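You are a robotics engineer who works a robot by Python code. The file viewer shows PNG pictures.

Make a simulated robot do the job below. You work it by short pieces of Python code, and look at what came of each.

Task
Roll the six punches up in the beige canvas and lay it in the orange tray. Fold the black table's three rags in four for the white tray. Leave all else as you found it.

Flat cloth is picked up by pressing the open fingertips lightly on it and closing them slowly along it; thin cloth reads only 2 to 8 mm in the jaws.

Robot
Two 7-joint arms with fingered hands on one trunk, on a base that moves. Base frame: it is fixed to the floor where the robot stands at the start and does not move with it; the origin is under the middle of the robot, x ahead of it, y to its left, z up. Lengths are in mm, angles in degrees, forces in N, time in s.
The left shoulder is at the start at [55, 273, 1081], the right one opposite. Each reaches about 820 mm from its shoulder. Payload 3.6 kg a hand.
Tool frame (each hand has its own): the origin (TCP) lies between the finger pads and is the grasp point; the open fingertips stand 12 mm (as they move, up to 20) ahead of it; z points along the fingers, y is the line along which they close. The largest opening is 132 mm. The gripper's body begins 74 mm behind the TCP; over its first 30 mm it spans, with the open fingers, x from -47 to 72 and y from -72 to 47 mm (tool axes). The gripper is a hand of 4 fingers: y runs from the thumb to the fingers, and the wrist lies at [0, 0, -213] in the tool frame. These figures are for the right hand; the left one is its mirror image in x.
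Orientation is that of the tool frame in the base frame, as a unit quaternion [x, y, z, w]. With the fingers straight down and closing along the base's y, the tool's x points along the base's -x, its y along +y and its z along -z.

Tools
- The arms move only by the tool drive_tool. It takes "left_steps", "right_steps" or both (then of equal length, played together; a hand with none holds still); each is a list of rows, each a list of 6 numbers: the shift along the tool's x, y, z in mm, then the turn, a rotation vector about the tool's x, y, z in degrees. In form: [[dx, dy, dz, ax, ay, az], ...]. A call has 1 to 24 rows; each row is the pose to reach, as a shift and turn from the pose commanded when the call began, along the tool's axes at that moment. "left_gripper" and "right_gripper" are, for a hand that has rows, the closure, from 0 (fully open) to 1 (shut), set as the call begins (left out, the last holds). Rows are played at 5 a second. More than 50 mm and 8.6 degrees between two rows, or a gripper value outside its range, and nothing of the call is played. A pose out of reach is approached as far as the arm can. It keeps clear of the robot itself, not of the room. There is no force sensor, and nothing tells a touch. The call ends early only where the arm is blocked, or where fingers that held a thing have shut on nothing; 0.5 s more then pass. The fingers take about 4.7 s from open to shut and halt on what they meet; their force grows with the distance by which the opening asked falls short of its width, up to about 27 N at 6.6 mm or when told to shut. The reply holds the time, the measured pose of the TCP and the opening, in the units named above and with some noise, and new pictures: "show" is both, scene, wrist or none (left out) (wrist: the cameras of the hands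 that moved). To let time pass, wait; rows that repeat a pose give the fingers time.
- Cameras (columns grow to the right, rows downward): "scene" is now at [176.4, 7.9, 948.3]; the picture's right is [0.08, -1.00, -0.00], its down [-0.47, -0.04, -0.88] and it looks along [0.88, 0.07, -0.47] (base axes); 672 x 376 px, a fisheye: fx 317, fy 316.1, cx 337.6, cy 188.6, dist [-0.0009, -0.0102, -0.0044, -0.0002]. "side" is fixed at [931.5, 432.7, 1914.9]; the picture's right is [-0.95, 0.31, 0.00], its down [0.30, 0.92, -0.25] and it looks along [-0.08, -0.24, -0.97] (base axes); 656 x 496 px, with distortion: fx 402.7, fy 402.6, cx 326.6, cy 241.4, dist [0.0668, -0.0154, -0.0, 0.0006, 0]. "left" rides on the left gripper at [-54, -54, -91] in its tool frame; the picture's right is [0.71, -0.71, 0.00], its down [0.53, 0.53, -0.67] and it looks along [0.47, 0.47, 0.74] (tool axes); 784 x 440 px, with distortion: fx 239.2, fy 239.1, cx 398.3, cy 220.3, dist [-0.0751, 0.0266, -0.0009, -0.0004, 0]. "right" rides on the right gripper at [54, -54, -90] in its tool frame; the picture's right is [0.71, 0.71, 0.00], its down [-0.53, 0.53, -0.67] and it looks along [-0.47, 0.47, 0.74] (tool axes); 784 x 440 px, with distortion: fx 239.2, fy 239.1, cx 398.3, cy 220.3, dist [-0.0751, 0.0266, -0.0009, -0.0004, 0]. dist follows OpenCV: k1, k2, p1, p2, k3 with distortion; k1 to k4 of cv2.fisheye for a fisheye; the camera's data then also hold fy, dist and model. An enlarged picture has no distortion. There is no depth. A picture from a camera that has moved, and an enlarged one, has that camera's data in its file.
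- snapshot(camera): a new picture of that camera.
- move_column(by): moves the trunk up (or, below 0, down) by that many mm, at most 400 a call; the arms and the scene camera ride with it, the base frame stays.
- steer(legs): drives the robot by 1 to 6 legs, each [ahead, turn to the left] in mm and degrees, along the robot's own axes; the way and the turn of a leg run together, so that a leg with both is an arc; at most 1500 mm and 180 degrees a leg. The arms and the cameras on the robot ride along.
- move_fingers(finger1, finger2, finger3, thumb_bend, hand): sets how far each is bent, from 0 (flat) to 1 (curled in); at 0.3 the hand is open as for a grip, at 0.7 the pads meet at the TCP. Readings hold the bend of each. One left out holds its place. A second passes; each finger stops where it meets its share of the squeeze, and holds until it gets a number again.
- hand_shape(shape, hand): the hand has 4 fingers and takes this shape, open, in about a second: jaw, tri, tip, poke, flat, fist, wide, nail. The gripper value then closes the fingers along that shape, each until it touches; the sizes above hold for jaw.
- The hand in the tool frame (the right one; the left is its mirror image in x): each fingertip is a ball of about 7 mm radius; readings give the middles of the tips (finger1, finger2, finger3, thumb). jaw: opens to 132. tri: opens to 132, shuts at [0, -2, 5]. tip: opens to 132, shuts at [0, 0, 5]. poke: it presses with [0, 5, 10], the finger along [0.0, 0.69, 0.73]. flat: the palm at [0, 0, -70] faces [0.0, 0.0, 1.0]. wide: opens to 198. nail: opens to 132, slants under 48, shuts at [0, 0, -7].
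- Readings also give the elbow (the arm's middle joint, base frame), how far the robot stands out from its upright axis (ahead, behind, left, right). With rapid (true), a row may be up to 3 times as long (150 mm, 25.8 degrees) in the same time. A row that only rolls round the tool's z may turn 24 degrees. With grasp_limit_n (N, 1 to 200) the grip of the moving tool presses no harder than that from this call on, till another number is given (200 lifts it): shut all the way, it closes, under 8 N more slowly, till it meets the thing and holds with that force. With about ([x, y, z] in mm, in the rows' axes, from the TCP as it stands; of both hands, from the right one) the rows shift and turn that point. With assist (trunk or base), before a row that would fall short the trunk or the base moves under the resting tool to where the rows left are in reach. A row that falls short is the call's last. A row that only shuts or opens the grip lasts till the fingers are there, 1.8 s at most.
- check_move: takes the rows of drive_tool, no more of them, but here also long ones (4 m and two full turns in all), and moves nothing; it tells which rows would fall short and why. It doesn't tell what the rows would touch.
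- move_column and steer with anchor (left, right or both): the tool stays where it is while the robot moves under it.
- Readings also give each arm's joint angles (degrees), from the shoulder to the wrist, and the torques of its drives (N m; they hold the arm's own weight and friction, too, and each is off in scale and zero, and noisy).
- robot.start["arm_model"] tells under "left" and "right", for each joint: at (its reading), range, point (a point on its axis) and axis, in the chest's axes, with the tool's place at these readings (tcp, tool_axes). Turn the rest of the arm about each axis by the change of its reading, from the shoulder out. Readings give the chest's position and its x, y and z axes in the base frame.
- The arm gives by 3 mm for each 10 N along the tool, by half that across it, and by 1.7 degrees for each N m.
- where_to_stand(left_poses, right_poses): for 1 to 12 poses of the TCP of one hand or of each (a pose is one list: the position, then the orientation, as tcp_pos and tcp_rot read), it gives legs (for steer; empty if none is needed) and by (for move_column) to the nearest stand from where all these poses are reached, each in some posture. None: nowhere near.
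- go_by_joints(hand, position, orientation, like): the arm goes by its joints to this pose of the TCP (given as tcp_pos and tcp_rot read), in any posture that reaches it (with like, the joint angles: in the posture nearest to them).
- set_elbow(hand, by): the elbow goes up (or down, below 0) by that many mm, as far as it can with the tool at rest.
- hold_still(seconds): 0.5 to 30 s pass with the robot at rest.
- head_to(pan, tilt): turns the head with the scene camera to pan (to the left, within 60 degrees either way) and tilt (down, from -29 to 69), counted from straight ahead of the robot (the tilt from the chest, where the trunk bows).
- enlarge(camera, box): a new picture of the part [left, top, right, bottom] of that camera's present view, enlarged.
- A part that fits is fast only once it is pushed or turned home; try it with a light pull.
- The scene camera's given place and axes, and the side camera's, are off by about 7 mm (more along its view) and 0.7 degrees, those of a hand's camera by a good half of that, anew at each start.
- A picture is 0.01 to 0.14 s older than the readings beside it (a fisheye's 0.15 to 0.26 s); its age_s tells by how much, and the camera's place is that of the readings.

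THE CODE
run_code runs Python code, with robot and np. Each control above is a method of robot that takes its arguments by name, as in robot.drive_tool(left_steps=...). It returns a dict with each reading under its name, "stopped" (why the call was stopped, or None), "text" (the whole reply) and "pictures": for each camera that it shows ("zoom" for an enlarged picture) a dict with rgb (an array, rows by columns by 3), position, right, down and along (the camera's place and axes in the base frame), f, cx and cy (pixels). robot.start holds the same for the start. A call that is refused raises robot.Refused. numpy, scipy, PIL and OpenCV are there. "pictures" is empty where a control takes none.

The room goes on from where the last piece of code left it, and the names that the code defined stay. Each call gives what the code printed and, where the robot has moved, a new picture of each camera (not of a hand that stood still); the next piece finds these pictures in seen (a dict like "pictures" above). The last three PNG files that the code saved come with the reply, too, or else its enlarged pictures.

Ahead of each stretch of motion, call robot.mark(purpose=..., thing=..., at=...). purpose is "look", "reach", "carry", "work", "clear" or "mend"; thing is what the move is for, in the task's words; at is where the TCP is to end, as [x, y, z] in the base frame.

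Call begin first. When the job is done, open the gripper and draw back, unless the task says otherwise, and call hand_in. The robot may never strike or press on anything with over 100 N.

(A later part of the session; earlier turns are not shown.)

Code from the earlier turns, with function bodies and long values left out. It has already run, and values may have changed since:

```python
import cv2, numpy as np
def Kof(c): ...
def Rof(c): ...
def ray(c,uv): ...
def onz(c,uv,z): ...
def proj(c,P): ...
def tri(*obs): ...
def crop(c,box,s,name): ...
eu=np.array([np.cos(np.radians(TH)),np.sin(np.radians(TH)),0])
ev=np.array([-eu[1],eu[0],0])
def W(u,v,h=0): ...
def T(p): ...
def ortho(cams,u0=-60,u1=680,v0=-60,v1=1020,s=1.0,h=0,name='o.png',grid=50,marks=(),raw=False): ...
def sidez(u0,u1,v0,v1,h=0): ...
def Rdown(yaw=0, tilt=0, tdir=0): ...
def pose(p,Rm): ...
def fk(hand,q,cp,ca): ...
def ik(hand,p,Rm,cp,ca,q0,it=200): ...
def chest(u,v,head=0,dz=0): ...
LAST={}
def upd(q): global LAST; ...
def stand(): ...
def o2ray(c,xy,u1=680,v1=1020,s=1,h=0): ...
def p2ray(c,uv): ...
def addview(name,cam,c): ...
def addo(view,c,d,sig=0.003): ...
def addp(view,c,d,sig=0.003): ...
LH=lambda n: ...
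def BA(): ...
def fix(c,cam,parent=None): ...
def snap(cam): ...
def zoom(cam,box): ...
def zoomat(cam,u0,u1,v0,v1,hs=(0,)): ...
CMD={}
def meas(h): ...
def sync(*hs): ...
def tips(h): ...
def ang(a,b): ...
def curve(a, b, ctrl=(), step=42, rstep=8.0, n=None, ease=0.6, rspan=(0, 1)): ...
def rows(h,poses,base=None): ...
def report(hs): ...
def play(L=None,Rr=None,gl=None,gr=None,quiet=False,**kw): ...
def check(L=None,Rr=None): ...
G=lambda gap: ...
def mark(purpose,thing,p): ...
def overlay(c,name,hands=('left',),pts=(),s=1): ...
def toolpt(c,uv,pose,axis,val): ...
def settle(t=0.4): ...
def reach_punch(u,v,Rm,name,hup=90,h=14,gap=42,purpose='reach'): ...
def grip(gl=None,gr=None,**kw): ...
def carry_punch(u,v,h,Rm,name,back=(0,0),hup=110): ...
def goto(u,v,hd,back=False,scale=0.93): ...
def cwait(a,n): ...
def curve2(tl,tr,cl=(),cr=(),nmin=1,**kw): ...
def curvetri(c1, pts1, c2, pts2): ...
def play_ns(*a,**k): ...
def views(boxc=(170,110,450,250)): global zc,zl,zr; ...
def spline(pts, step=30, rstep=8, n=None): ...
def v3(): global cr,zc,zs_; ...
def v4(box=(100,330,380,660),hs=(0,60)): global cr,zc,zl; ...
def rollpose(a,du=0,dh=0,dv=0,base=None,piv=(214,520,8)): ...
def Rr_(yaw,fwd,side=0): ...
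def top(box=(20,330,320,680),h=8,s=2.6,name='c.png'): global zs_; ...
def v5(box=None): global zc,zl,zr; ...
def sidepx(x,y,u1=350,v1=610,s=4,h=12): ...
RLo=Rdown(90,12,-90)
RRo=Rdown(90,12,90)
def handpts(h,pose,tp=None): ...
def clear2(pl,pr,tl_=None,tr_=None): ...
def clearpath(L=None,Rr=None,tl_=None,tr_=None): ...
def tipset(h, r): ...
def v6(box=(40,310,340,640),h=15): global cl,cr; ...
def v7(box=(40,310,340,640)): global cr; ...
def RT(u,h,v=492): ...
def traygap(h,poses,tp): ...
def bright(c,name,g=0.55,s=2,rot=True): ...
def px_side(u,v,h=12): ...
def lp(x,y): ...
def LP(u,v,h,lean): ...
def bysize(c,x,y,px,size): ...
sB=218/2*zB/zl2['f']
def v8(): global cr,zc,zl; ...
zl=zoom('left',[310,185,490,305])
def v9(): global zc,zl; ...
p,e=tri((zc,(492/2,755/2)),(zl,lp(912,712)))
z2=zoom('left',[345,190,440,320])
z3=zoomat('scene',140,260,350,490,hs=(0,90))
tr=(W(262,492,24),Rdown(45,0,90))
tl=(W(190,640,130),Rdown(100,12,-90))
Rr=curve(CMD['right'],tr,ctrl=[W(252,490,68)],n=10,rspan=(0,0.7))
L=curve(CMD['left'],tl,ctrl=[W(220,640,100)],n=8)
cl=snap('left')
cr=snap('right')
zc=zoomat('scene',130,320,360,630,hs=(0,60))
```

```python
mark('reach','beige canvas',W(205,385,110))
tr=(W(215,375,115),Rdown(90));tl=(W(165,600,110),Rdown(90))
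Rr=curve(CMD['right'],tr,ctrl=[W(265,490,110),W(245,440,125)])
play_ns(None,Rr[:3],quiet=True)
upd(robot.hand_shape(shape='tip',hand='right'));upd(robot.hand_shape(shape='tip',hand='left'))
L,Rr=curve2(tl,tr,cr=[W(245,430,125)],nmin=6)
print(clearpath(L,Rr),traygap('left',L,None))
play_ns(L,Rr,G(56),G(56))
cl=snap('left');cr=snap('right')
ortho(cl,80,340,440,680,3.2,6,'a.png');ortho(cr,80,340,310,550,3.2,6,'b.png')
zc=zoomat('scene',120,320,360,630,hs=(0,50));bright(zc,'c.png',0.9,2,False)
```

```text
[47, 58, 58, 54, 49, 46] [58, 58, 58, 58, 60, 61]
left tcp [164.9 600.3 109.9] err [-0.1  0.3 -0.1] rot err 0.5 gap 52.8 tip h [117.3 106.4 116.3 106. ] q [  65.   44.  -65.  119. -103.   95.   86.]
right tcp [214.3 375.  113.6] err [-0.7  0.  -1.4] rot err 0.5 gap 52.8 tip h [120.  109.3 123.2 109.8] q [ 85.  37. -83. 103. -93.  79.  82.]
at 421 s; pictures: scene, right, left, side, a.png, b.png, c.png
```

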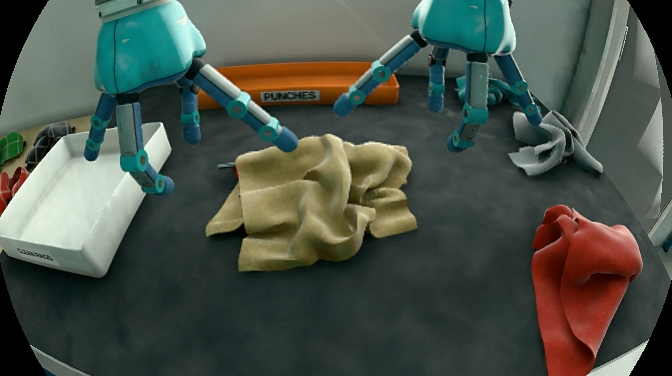

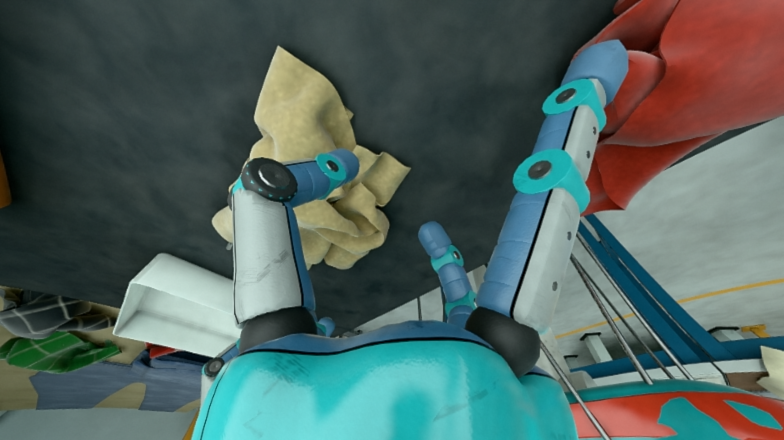

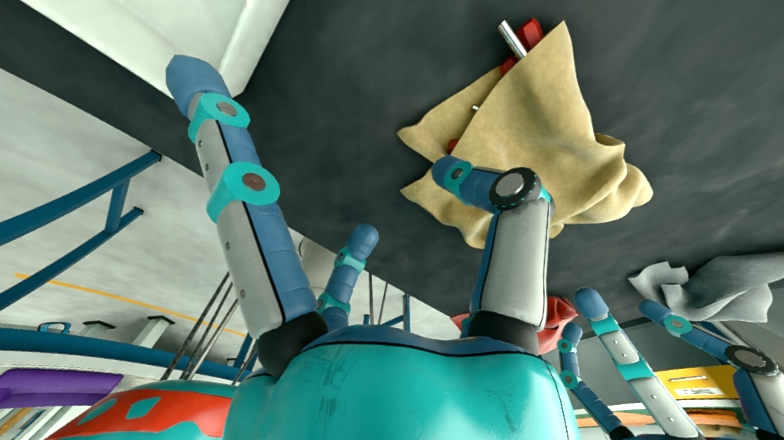

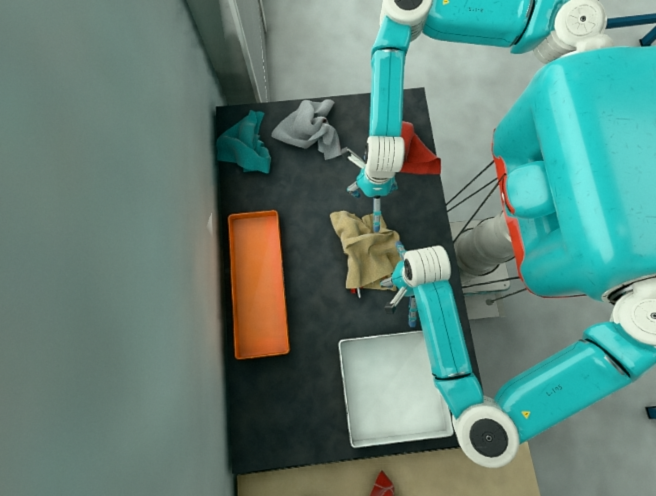

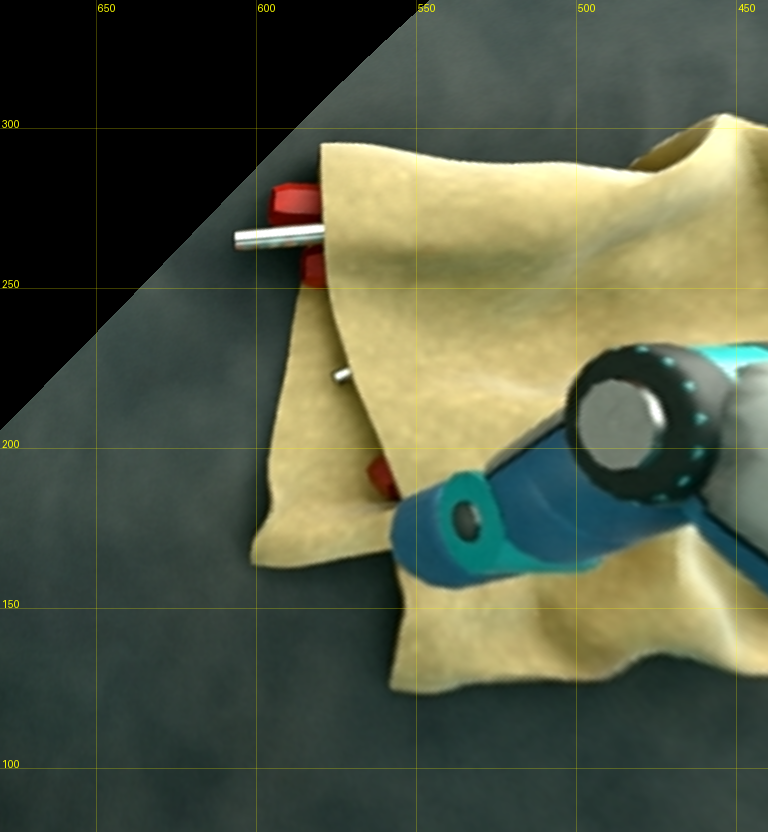

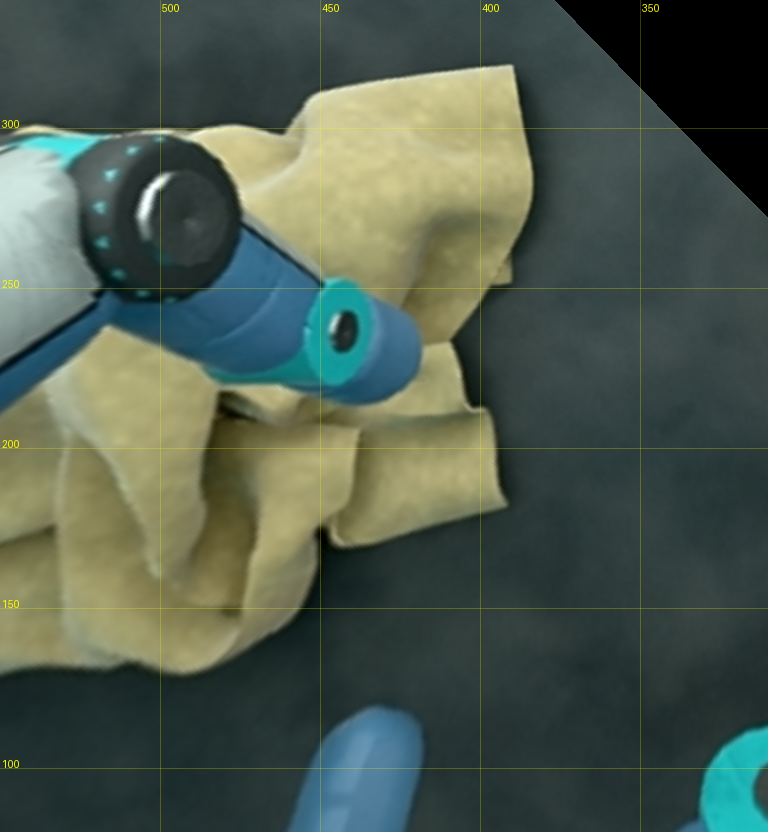

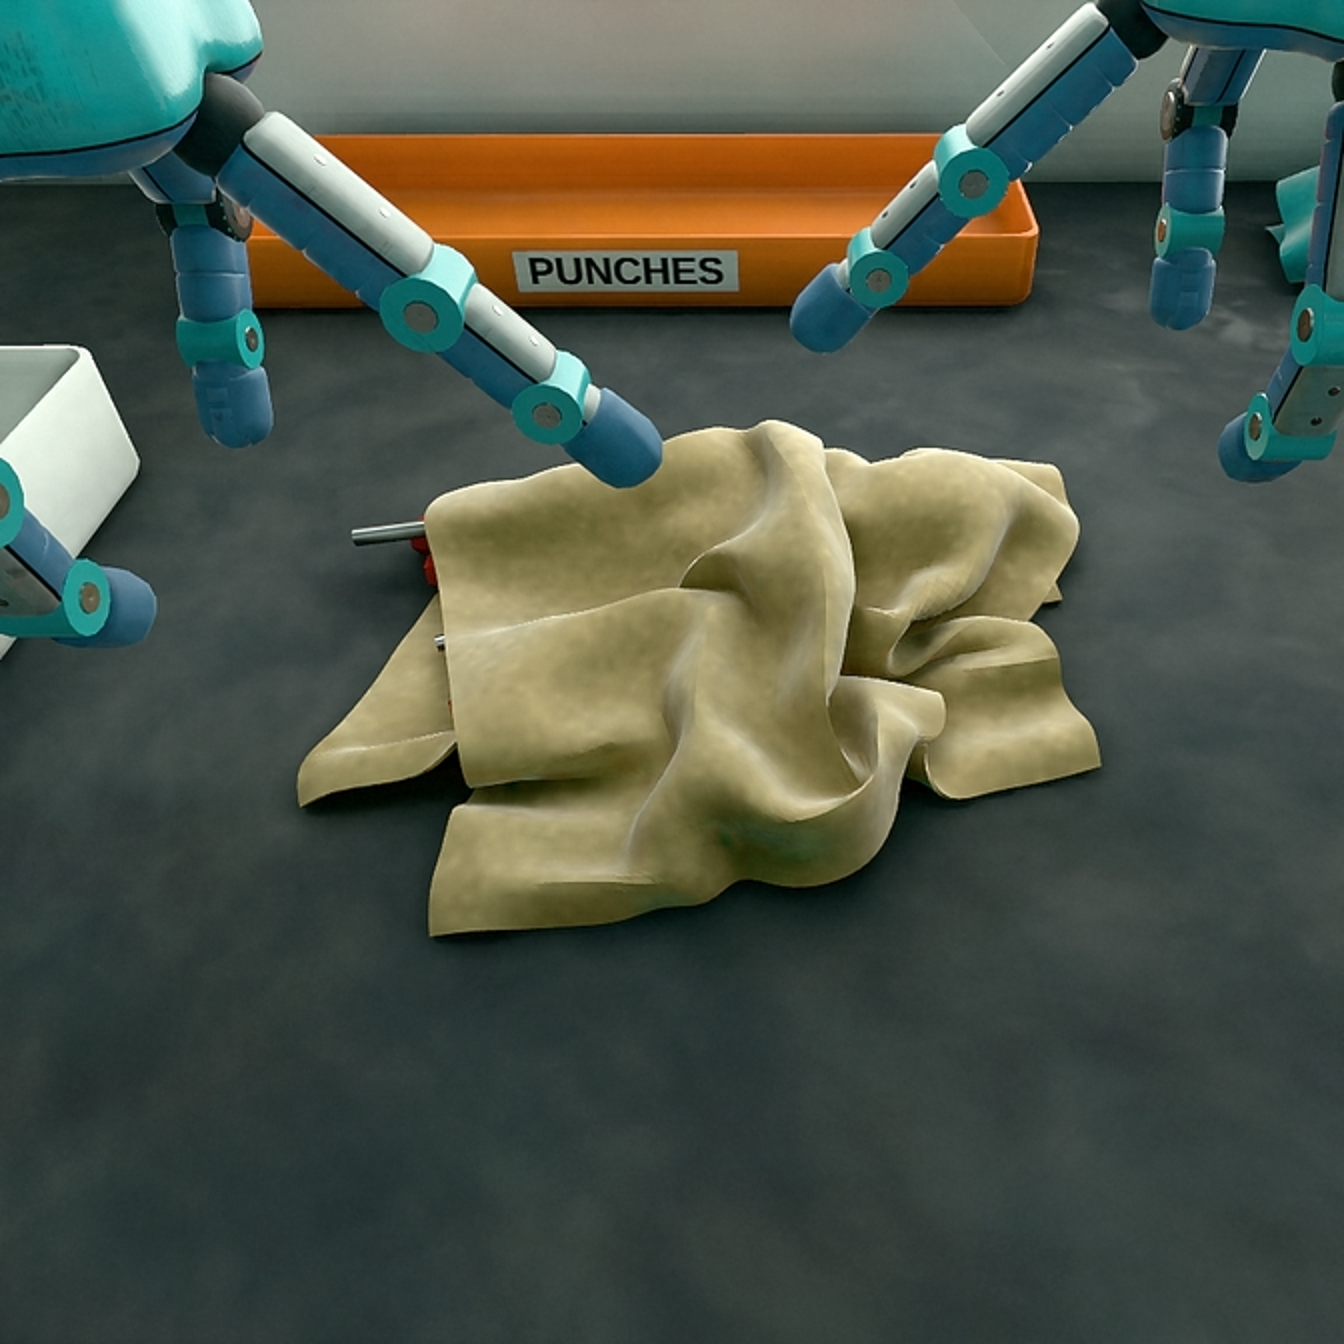

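```python
pl=(W(143.5,542,13.7),Rdown(90));pr=(W(199,411,12.5),Rdown(98))
L,Rr=curve2(pl,pr,cl=[W(143,548,75)],cr=[W(199,408,75)],nmin=6)
tpl=tipset('left',[96,29,96,29]);tpr=tipset('right',[96,30,96,30])
print(clearpath(L,Rr,tpl,tpr),clear2(pl,pr,tpl,tpr));check(L,Rr)
print(T(pl[0]+pl[1].apply(np.array(tpl))).round(0),T(pr[0]+pr[1].apply(np.array(tpr))).round(0))
```

```text
[35, 32, 30, 28, 23, 19] (np.float64(19.797079045790518), array([184., 542.,  24.]), array([186., 506.,  22.]))
every row is in reach
left fingertips at the last pose, as now bent (base frame): [[690.0, 401.0, 866.0], [643.0, 315.0, 855.0], [652.0, 217.0, 866.0], [703.0, 303.0, 856.0]]
right fingertips at the last pose, as now bent (base frame): [[692.0, 76.0, 864.0], [669.0, 171.0, 853.0], [706.0, 265.0, 866.0], [731.0, 167.0, 853.0]]
[[144. 638.  23.]
 [115. 542.   8.]
 [144. 446.  23.]
 [173. 542.   8.]] [[212. 316.  22.]
 [169. 407.   6.]
 [186. 506.  22.]
 [229. 415.   6.]]
at 421 s; pictures: scene, side
```

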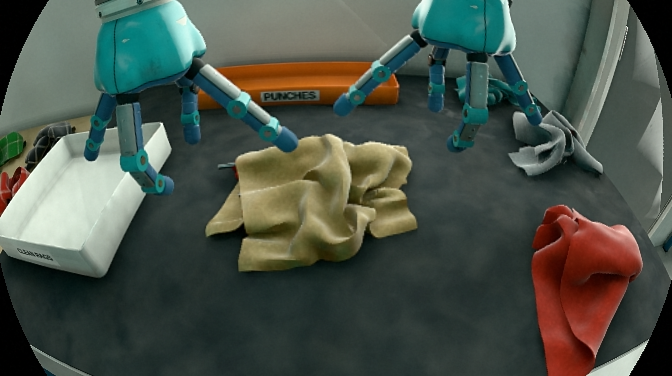

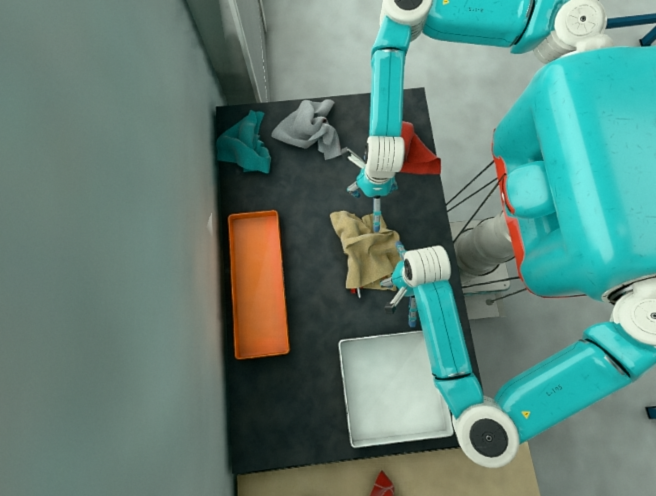

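```python
mark('reach','beige canvas',pl[0])
play_ns(L,Rr,G(47),G(49))
print(T(tips('left')).round(0),T(tips('right')).round(0))
v5((100,300,360,620))
```

```text
left tcp [143.9 542.9  17.4] err [0.4 0.9 3.7] rot err 0.8 gap 47.6 tip h [27.9 12.3 25.8 13.3] q [  60.   31.  -75.  111. -116.   88.   91.]
right tcp [200.  410.4  16.4] err [ 1.  -0.6  3.9] rot err 1.3 gap 49.6 tip h [22.5 10.4 25.  12.1] q [  78.   26.  -91.   95. -102.   72.   78.]
[[144. 639.  28.]
 [113. 543.  12.]
 [144. 447.  26.]
 [173. 543.  13.]] [[212. 319.  23.]
 [169. 406.  10.]
 [187. 506.  25.]
 [229. 414.  12.]]
at 422 s; pictures: scene, right, left, side, a.png, b.png, c.png
```

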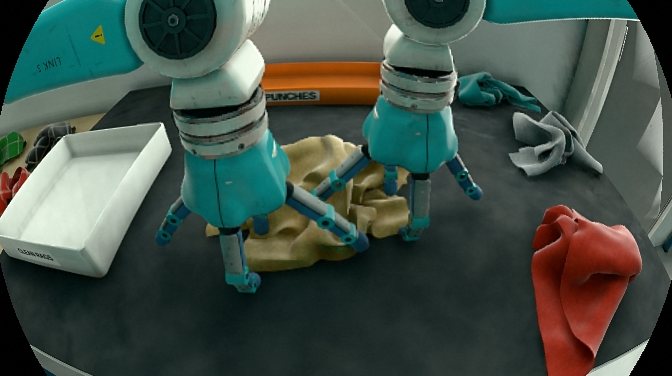

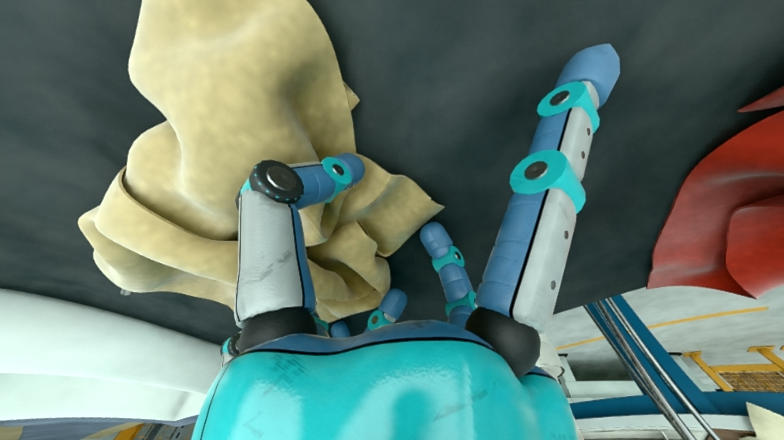

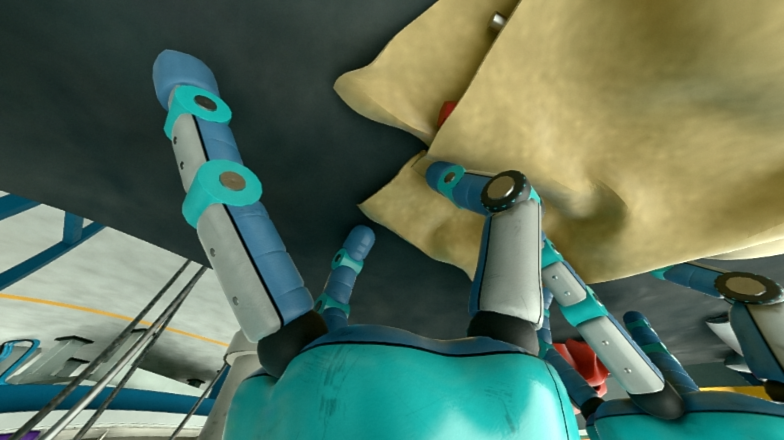

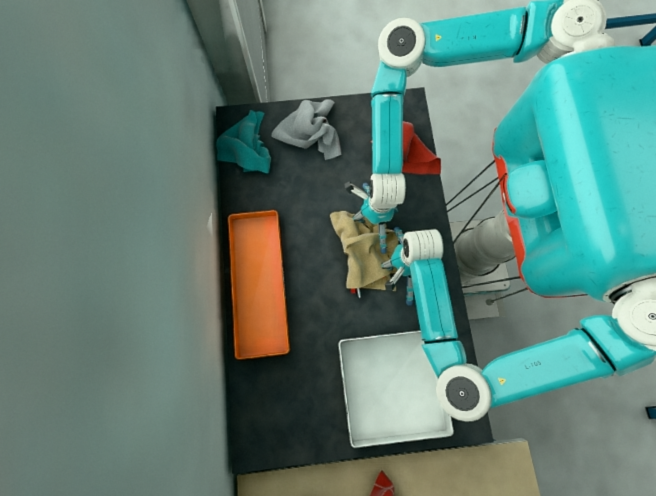

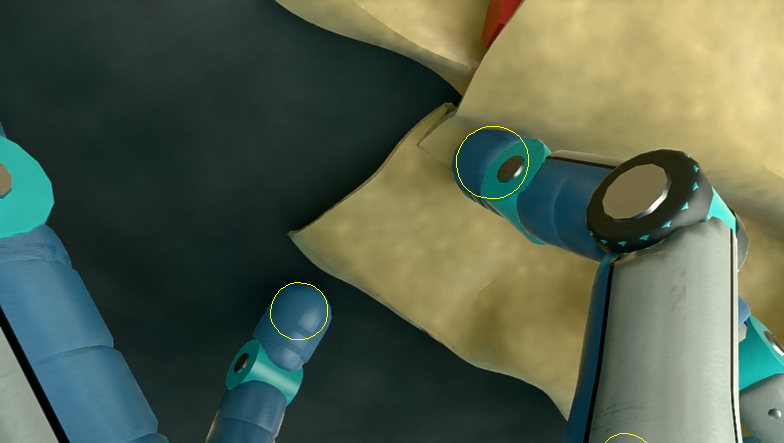

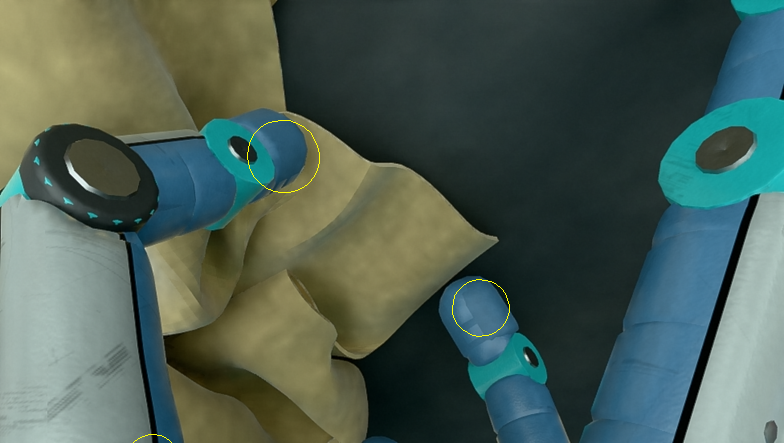

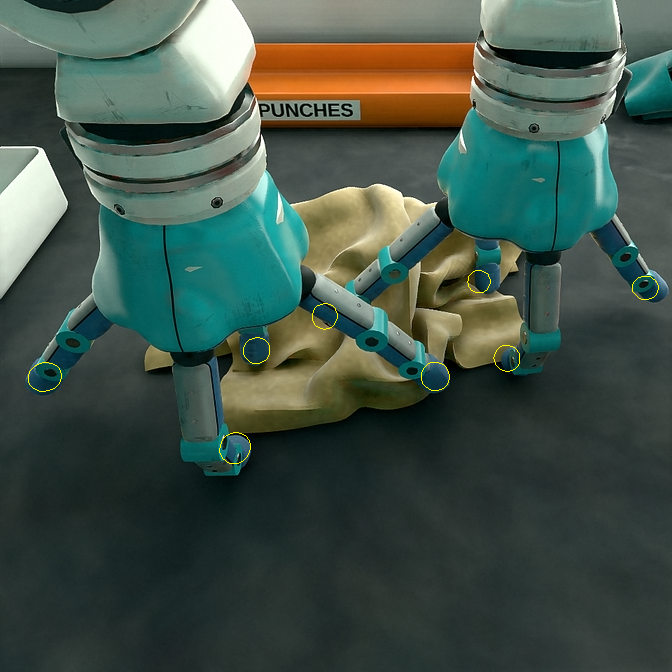

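```python
def pinch_rows(h,shift):
    p,Rm=CMD[h];return [(p+shift*min(1,(i+1)/6),Rm) for i in range(10)]
L=pinch_rows('left',9*eu);Rr=pinch_rows('right',9*eu+1.3*ev)
mark('reach','beige canvas',L[-1][0])
play_ns(L,Rr,1,1)
L,Rr=curve2((W(160,575,60),Rdown(90,8,-90)),(W(195,395,60),Rdown(92,8,90)),cl=[W(153,546,45)],cr=[W(207,410,45)],nmin=4)
print(clearpath(L,Rr))
mark('work','beige canvas',L[-1][0])
play_ns(L,Rr)
v5((100,300,340,640))
```

```text
left tcp [151.5 541.7  16.9] err [-1.  -0.3  3.2] rot err 0.3 gap 10.0 tip h [12.5 15.3 13.2 13.3] q [  61.   31.  -75.  109. -116.   88.   89.]
right tcp [208.4 412.4  15.7] err [0.4 0.1 3.2] rot err 0.7 gap 10.0 tip h [13.8 16.7 15.5 11.5] q [  78.   26.  -90.   92. -101.   71.   76.]
[26, 26, 23, 23]
left tcp [159.9 575.2  59.4] err [-0.1  0.2 -0.6] rot err 0.2 gap 9.6 tip h [44.6 57.9 66.2 55.7] q [  59.   43.  -68.  118. -110.   84.   84.]
right tcp [194.6 395.   58.7] err [-0.4  0.  -1.3] rot err 0.4 gap 10.8 tip h [45.9 58.7 65.4 54.5] q [  78.   37.  -85.  105. -100.   68.   83.]
at 427 s; pictures: scene, right, left, side, a.png, b.png, c.png
```

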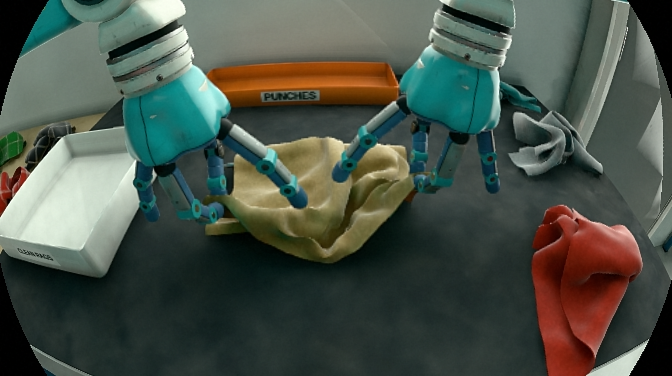

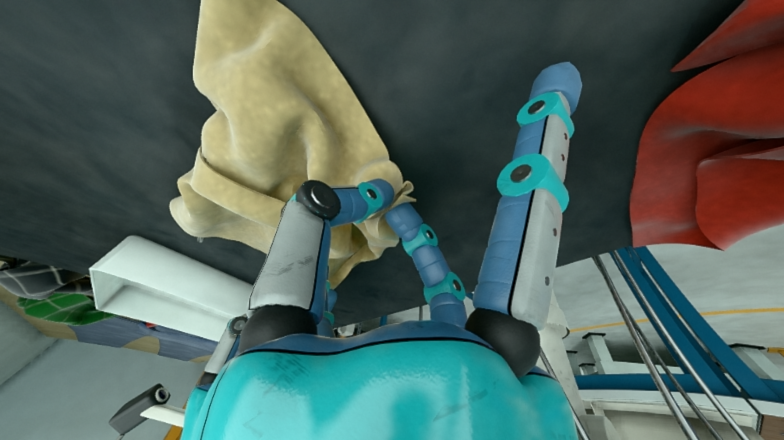

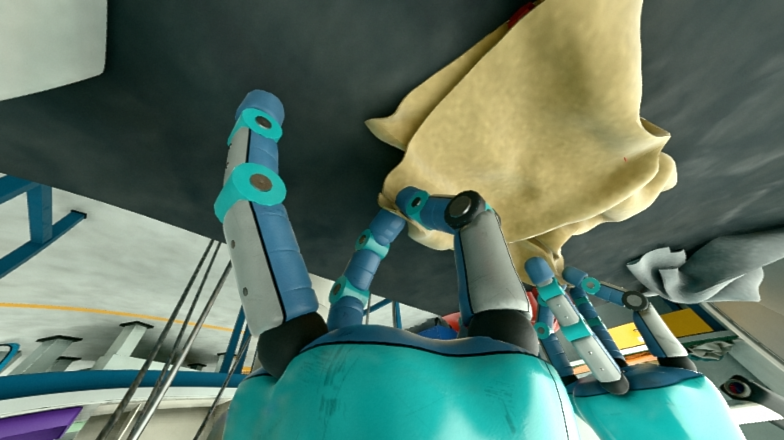

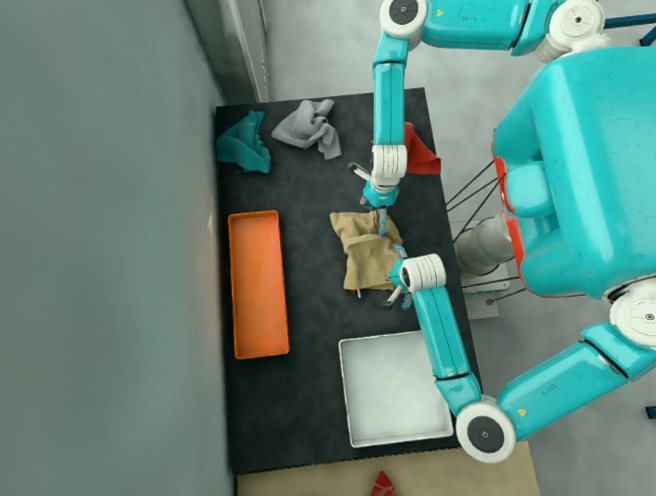

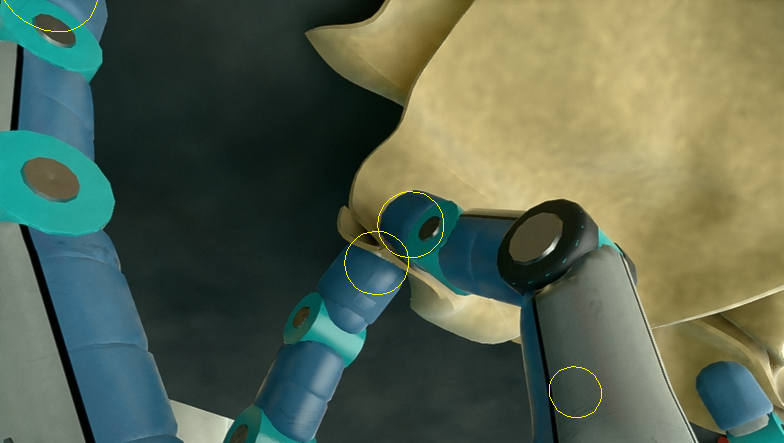

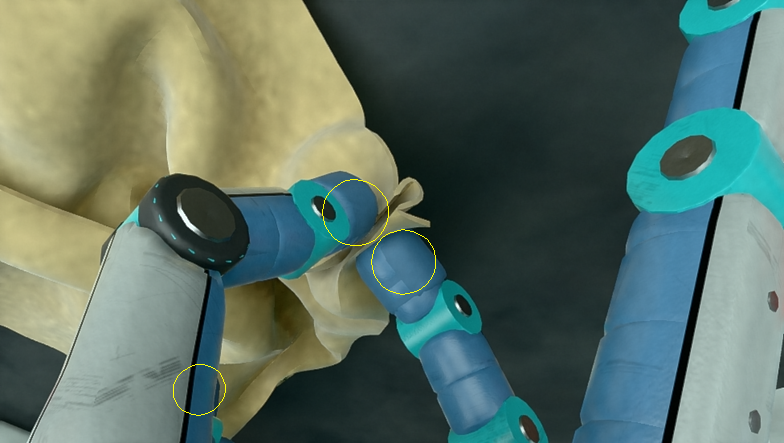

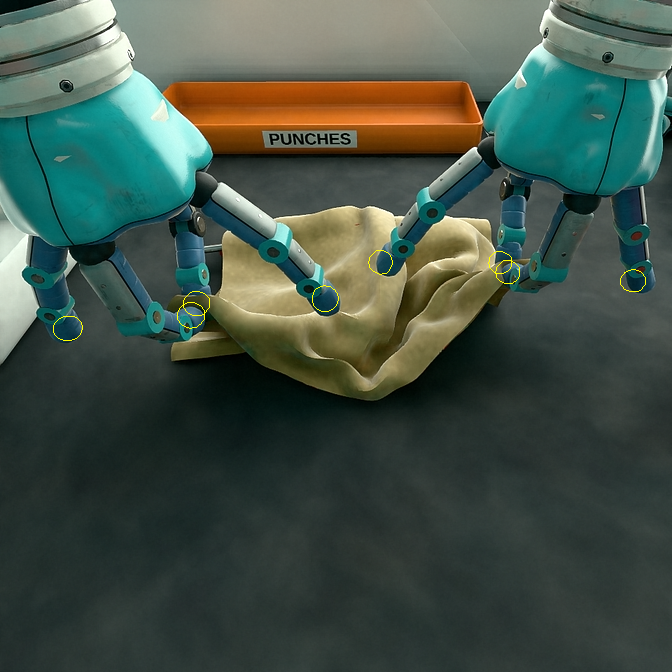

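```python
print(np.round(RLo.as_rotvec(),2),ang(RLo,Rdown(90,12,-90)),ang(RRo,Rdown(90,12,90)))
L,Rr=curve2((W(280,622,135),RLo),(W(290,382,135),RRo),cl=[W(190,610,130)],cr=[W(215,385,130)],nmin=7)
print(clearpath(L,Rr),traygap('left',L,None))
mark('work','beige canvas',L[-1][0])
play_ns(L,Rr)
print(LAST['left_joint torques'],LAST['right_joint torques'])
zc=zoomat('scene',150,330,350,660,hs=(0,130));bright(zc,'a.png',0.9,2,False)
```

```text
[ 1.9 -2.3  0.2] 0.0 0.0
[35, 43, 52, 60, 67, 72, 76] [52, 49, 50, 54, 58, 59, 60]
left tcp [279.4 622.  134.4] err [-0.6 -0.  -0.6] rot err 0.2 gap 9.6 tip h [114.3 133.  146.2 130.7] q [ 66.  48. -58.  97. -95.  85.  60.]
right tcp [289.  381.4 134. ] err [-1.  -0.6 -1. ] rot err 0.1 gap 10.8 tip h [115.3 134.  146.1 129.7] q [ 82.  38. -77.  88. -86.  73.  64.]
[17.65, 7.08, 7.04, 0.9, -0.21, -0.05, 0.18] [15.55, 4.43, 5.0, -0.79, 0.0, -0.17, 0.19]
at 429 s; pictures: scene, right, left, side, a.png
```

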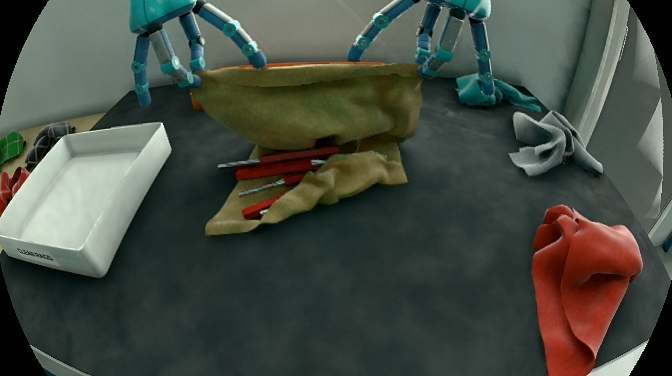

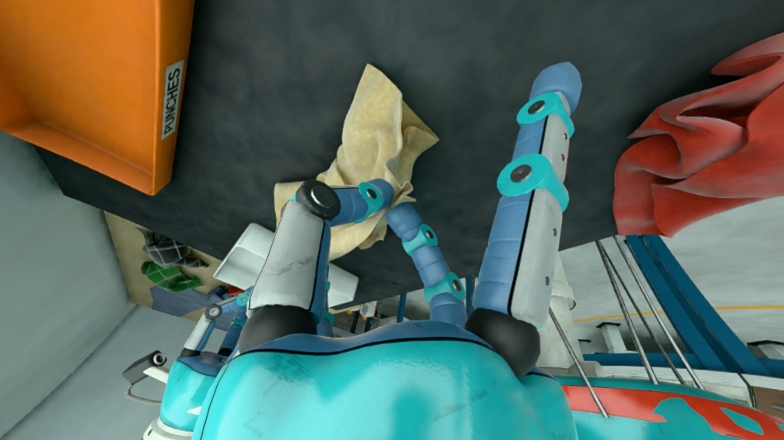

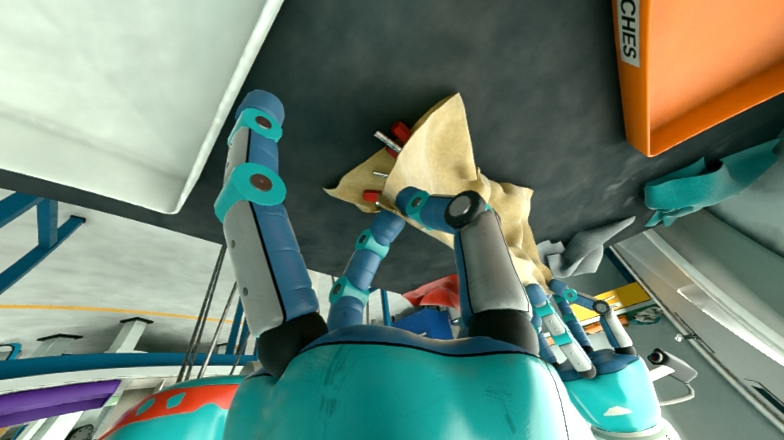

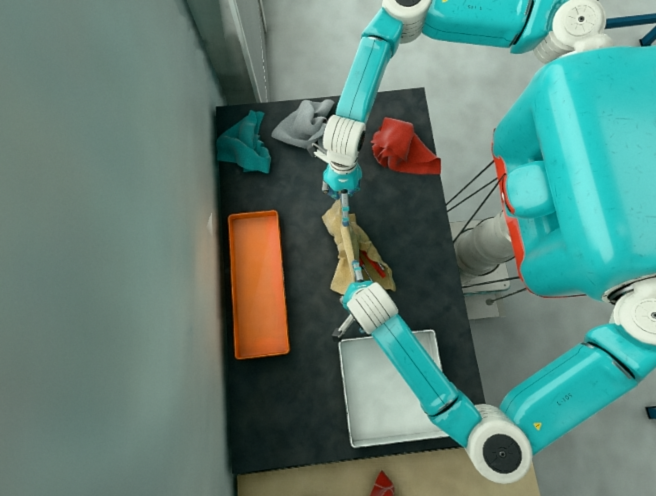

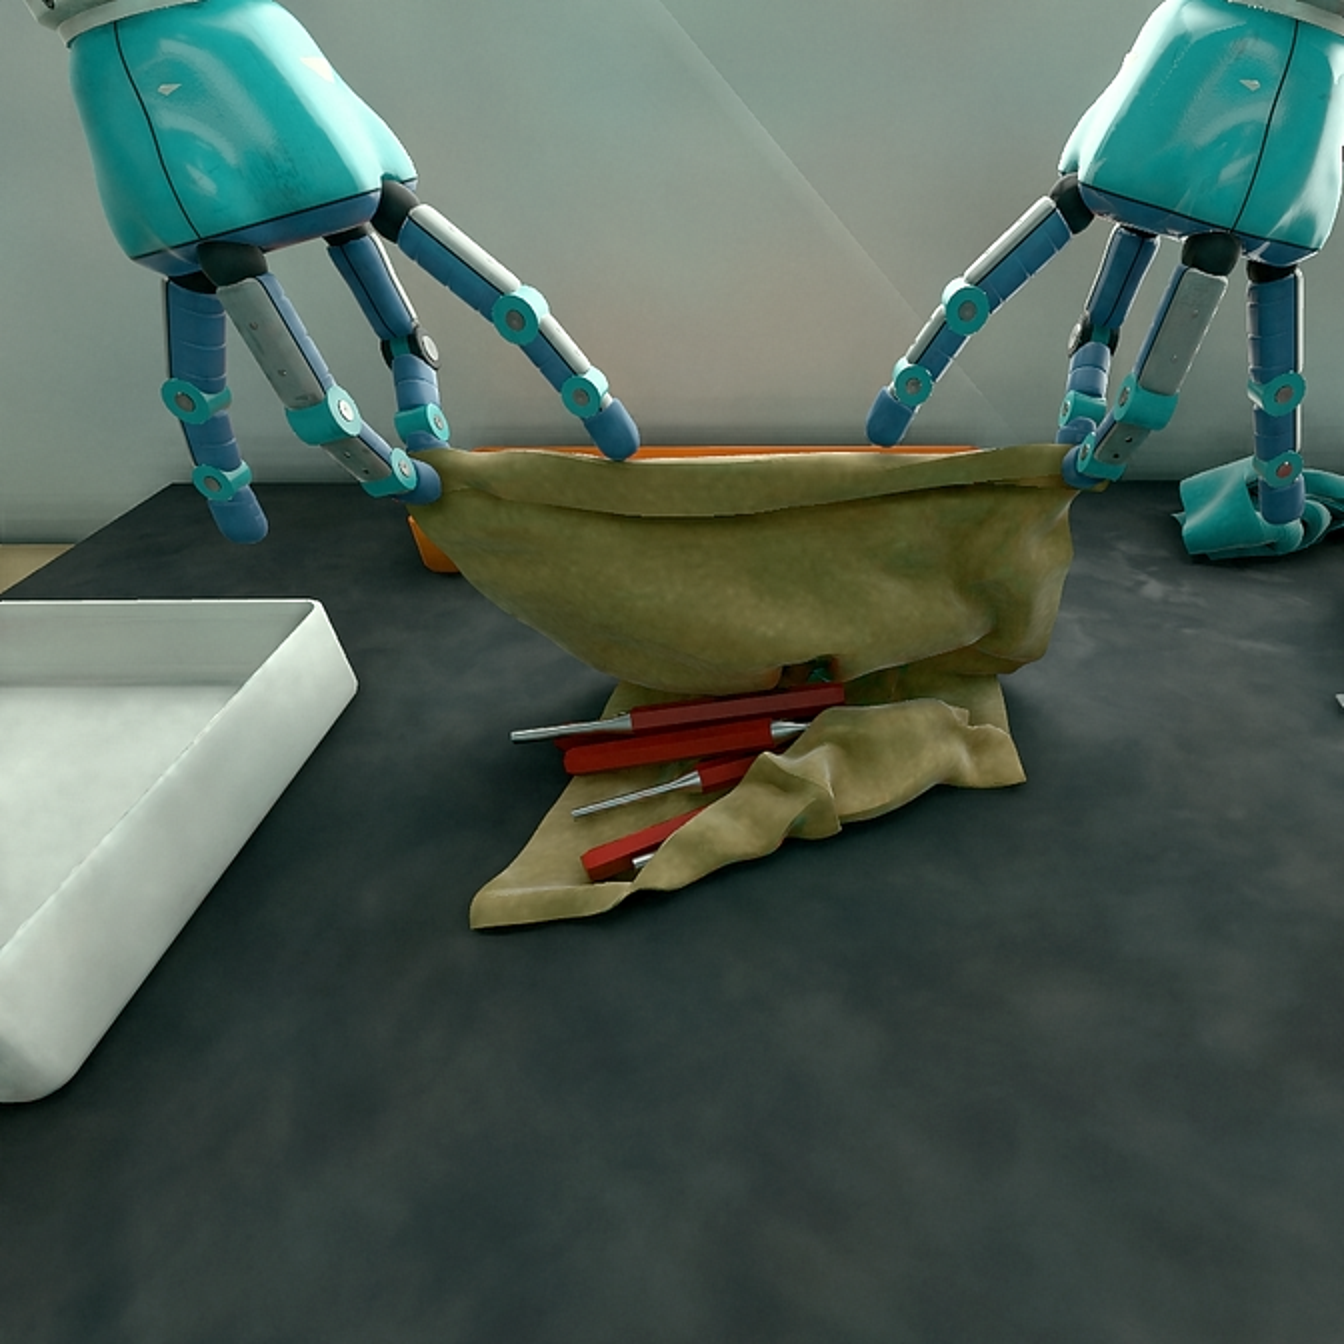

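```python
L,Rr=curve2((W(268,618,192),RLo),(W(280,372,196),RRo),nmin=7)
mark('work','beige canvas',L[-1][0])
play_ns(L,Rr)
print(LAST['left_joint torques'],LAST['right_joint torques'])
zc=zoomat('scene',130,330,350,660,hs=(0,190));bright(zc,'a.png',0.9,2,False)
```

```text
left tcp [268.5 618.3 191.3] err [ 0.5  0.3 -0.7] rot err 0.1 gap 9.6 tip h [171.4 189.9 203.5 187.6] q [ 71.  50. -55. 101. -90.  90.  64.]
right tcp [279.3 372.5 194.5] err [-0.7  0.5 -1.5] rot err 0.1 gap 10.4 tip h [175.8 194.5 206.6 190.2] q [ 86.  43. -74.  92. -82.  78.  66.]
[17.09, 6.49, 6.98, -0.54, -0.19, 0.18, 0.1] [15.39, 4.94, 4.95, -1.52, 0.0, 0.11, 0.2]
at 431 s; pictures: scene, right, left, side, a.png
```

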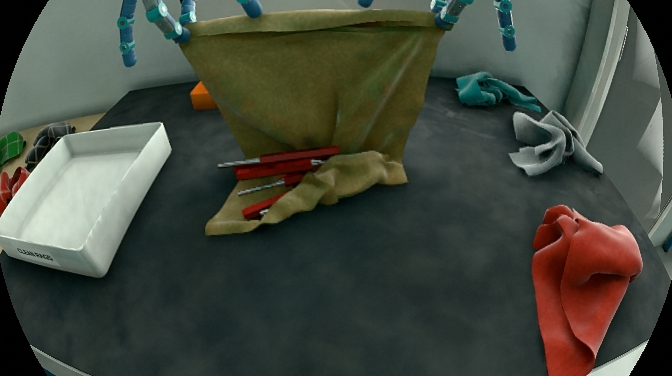

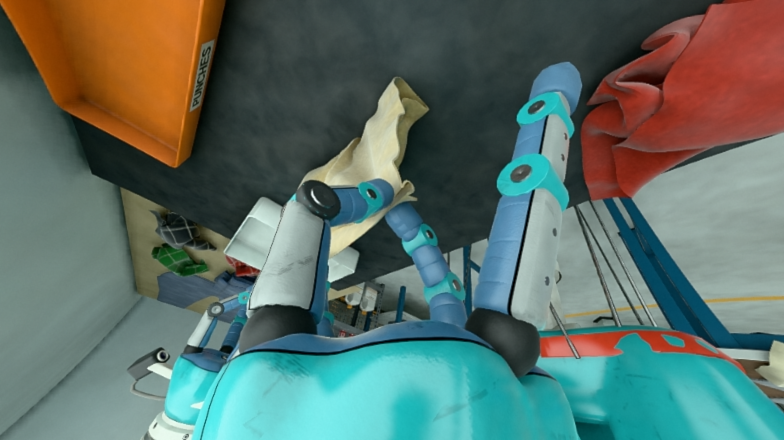

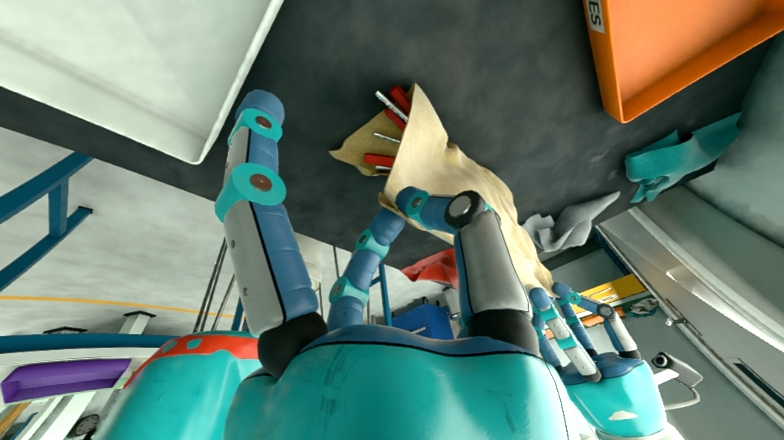

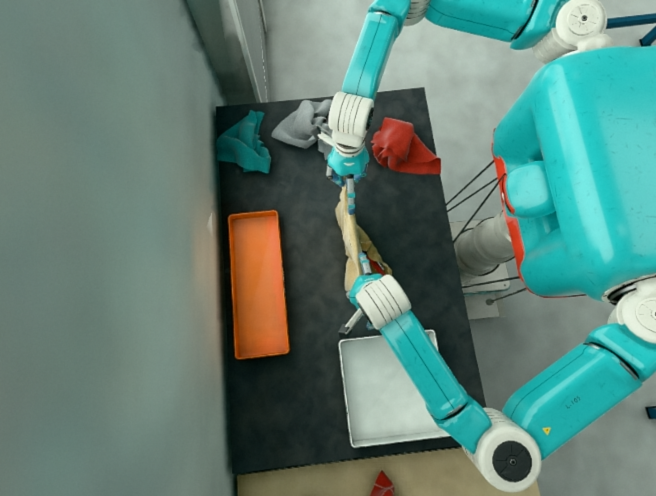

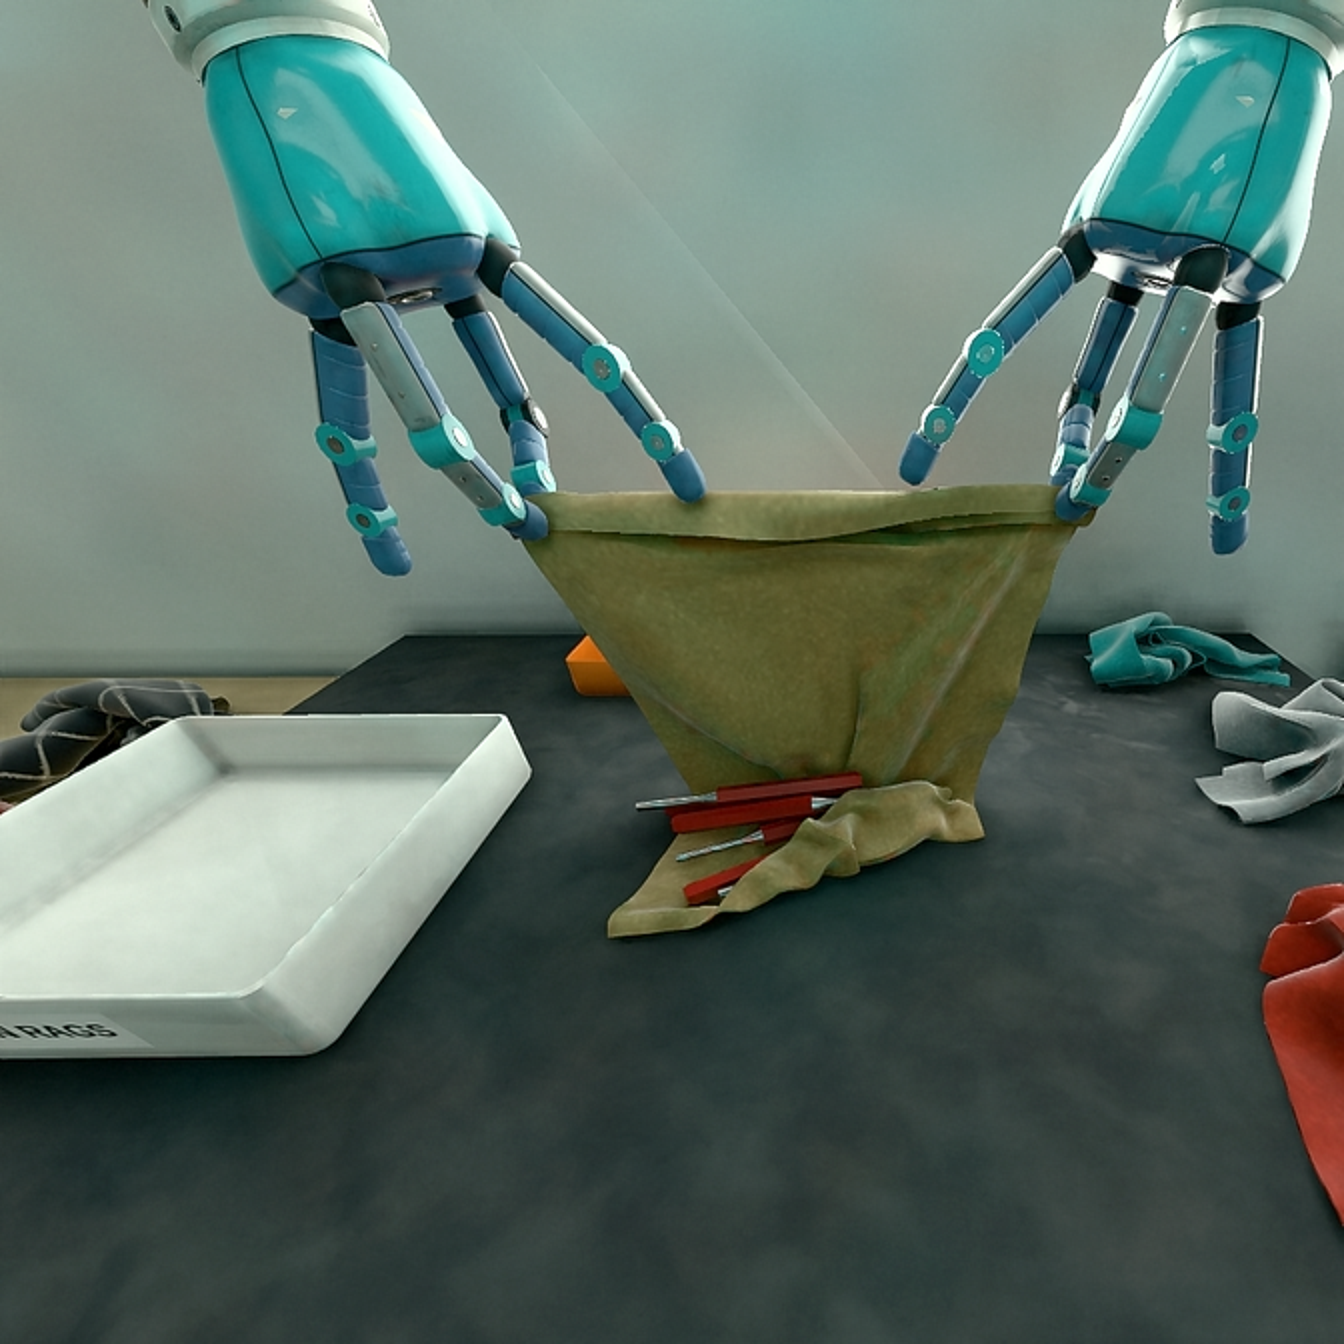

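```python
def otray(h,poses,tp=None):
    out=[]
    for p in poses:
        P,r_=handpts(h,p,tp);Q=T(P)
        d=np.linalg.norm(np.maximum(np.maximum(np.array([457,355,0])-Q,Q-np.array([592,731,39])),0),axis=1)-r_
        out.append(int(d.min()))
    return out
tl=(W(464,620,66),Rr_(90,30,-6));tr=(W(470,376,66),Rr_(90,30,6))
print(T(tl[0]+tl[1].apply([0,0,-213])),T(tr[0]+tr[1].apply([0,0,-213])))
L,Rr=curve2(tl,tr,cl=[W(370,620,195),W(440,620,130)],cr=[W(378,374,195),W(446,375,130)],nmin=9)
L2,R2=[(W(464+10*i,620,66+1*i),Rr_(90,30+2.5*i,-6)) for i in (1,2,3)],[(W(470+10*i,376,66+i),Rr_(90,30+2.5*i,6)) for i in (1,2,3)]
print(otray('left',L+L2),otray('right',Rr+R2),[round(np.linalg.norm(T(p[0])[[0,2]]-[280,9])) for p in L]);check(L+L2,Rr+R2)
```

```text
[569.9 642.3 249.5] [575.9 353.7 249.5]
[198, 178, 157, 133, 108, 81, 55, 31, 8, 10, 11, 9] [194, 175, 154, 130, 105, 79, 55, 33, 10, 11, 11, 9] [183, 183, 183, 184, 186, 187, 189, 191, 193]
left hand would fall short: row 5, 6, 7, 8, 9, 10, 11, 12 (row 5: the arm is stretched; short by 14.0 mm and 2.0 degrees; no clear posture reaches the last pose from here; it does with the base 300.0 mm ahead and 0.0 to the left; with assist the robot looks for a place from which the rows are in reach)
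right hand would fall short: row 5, 6, 7, 8, 9, 10, 11, 12 (row 5: the arm is stretched; short by 32.0 mm and 4.0 degrees; no clear posture reaches the last pose from here; it does with the base 300.0 mm ahead and 0.0 to the left; with assist the robot looks for a place from which the rows are in reach)
left fingertips at the last pose, as now bent (base frame): [[1038.0, 388.0, 906.0], [1026.0, 314.0, 917.0], [1017.0, 240.0, 918.0], [1034.0, 313.0, 907.0]]
right fingertips at the last pose, as now bent (base frame): [[961.0, -9.0, 908.0], [983.0, 72.0, 917.0], [1003.0, 145.0, 918.0], [990.0, 70.0, 906.0]]
at 431 s; pictures: scene, side
```

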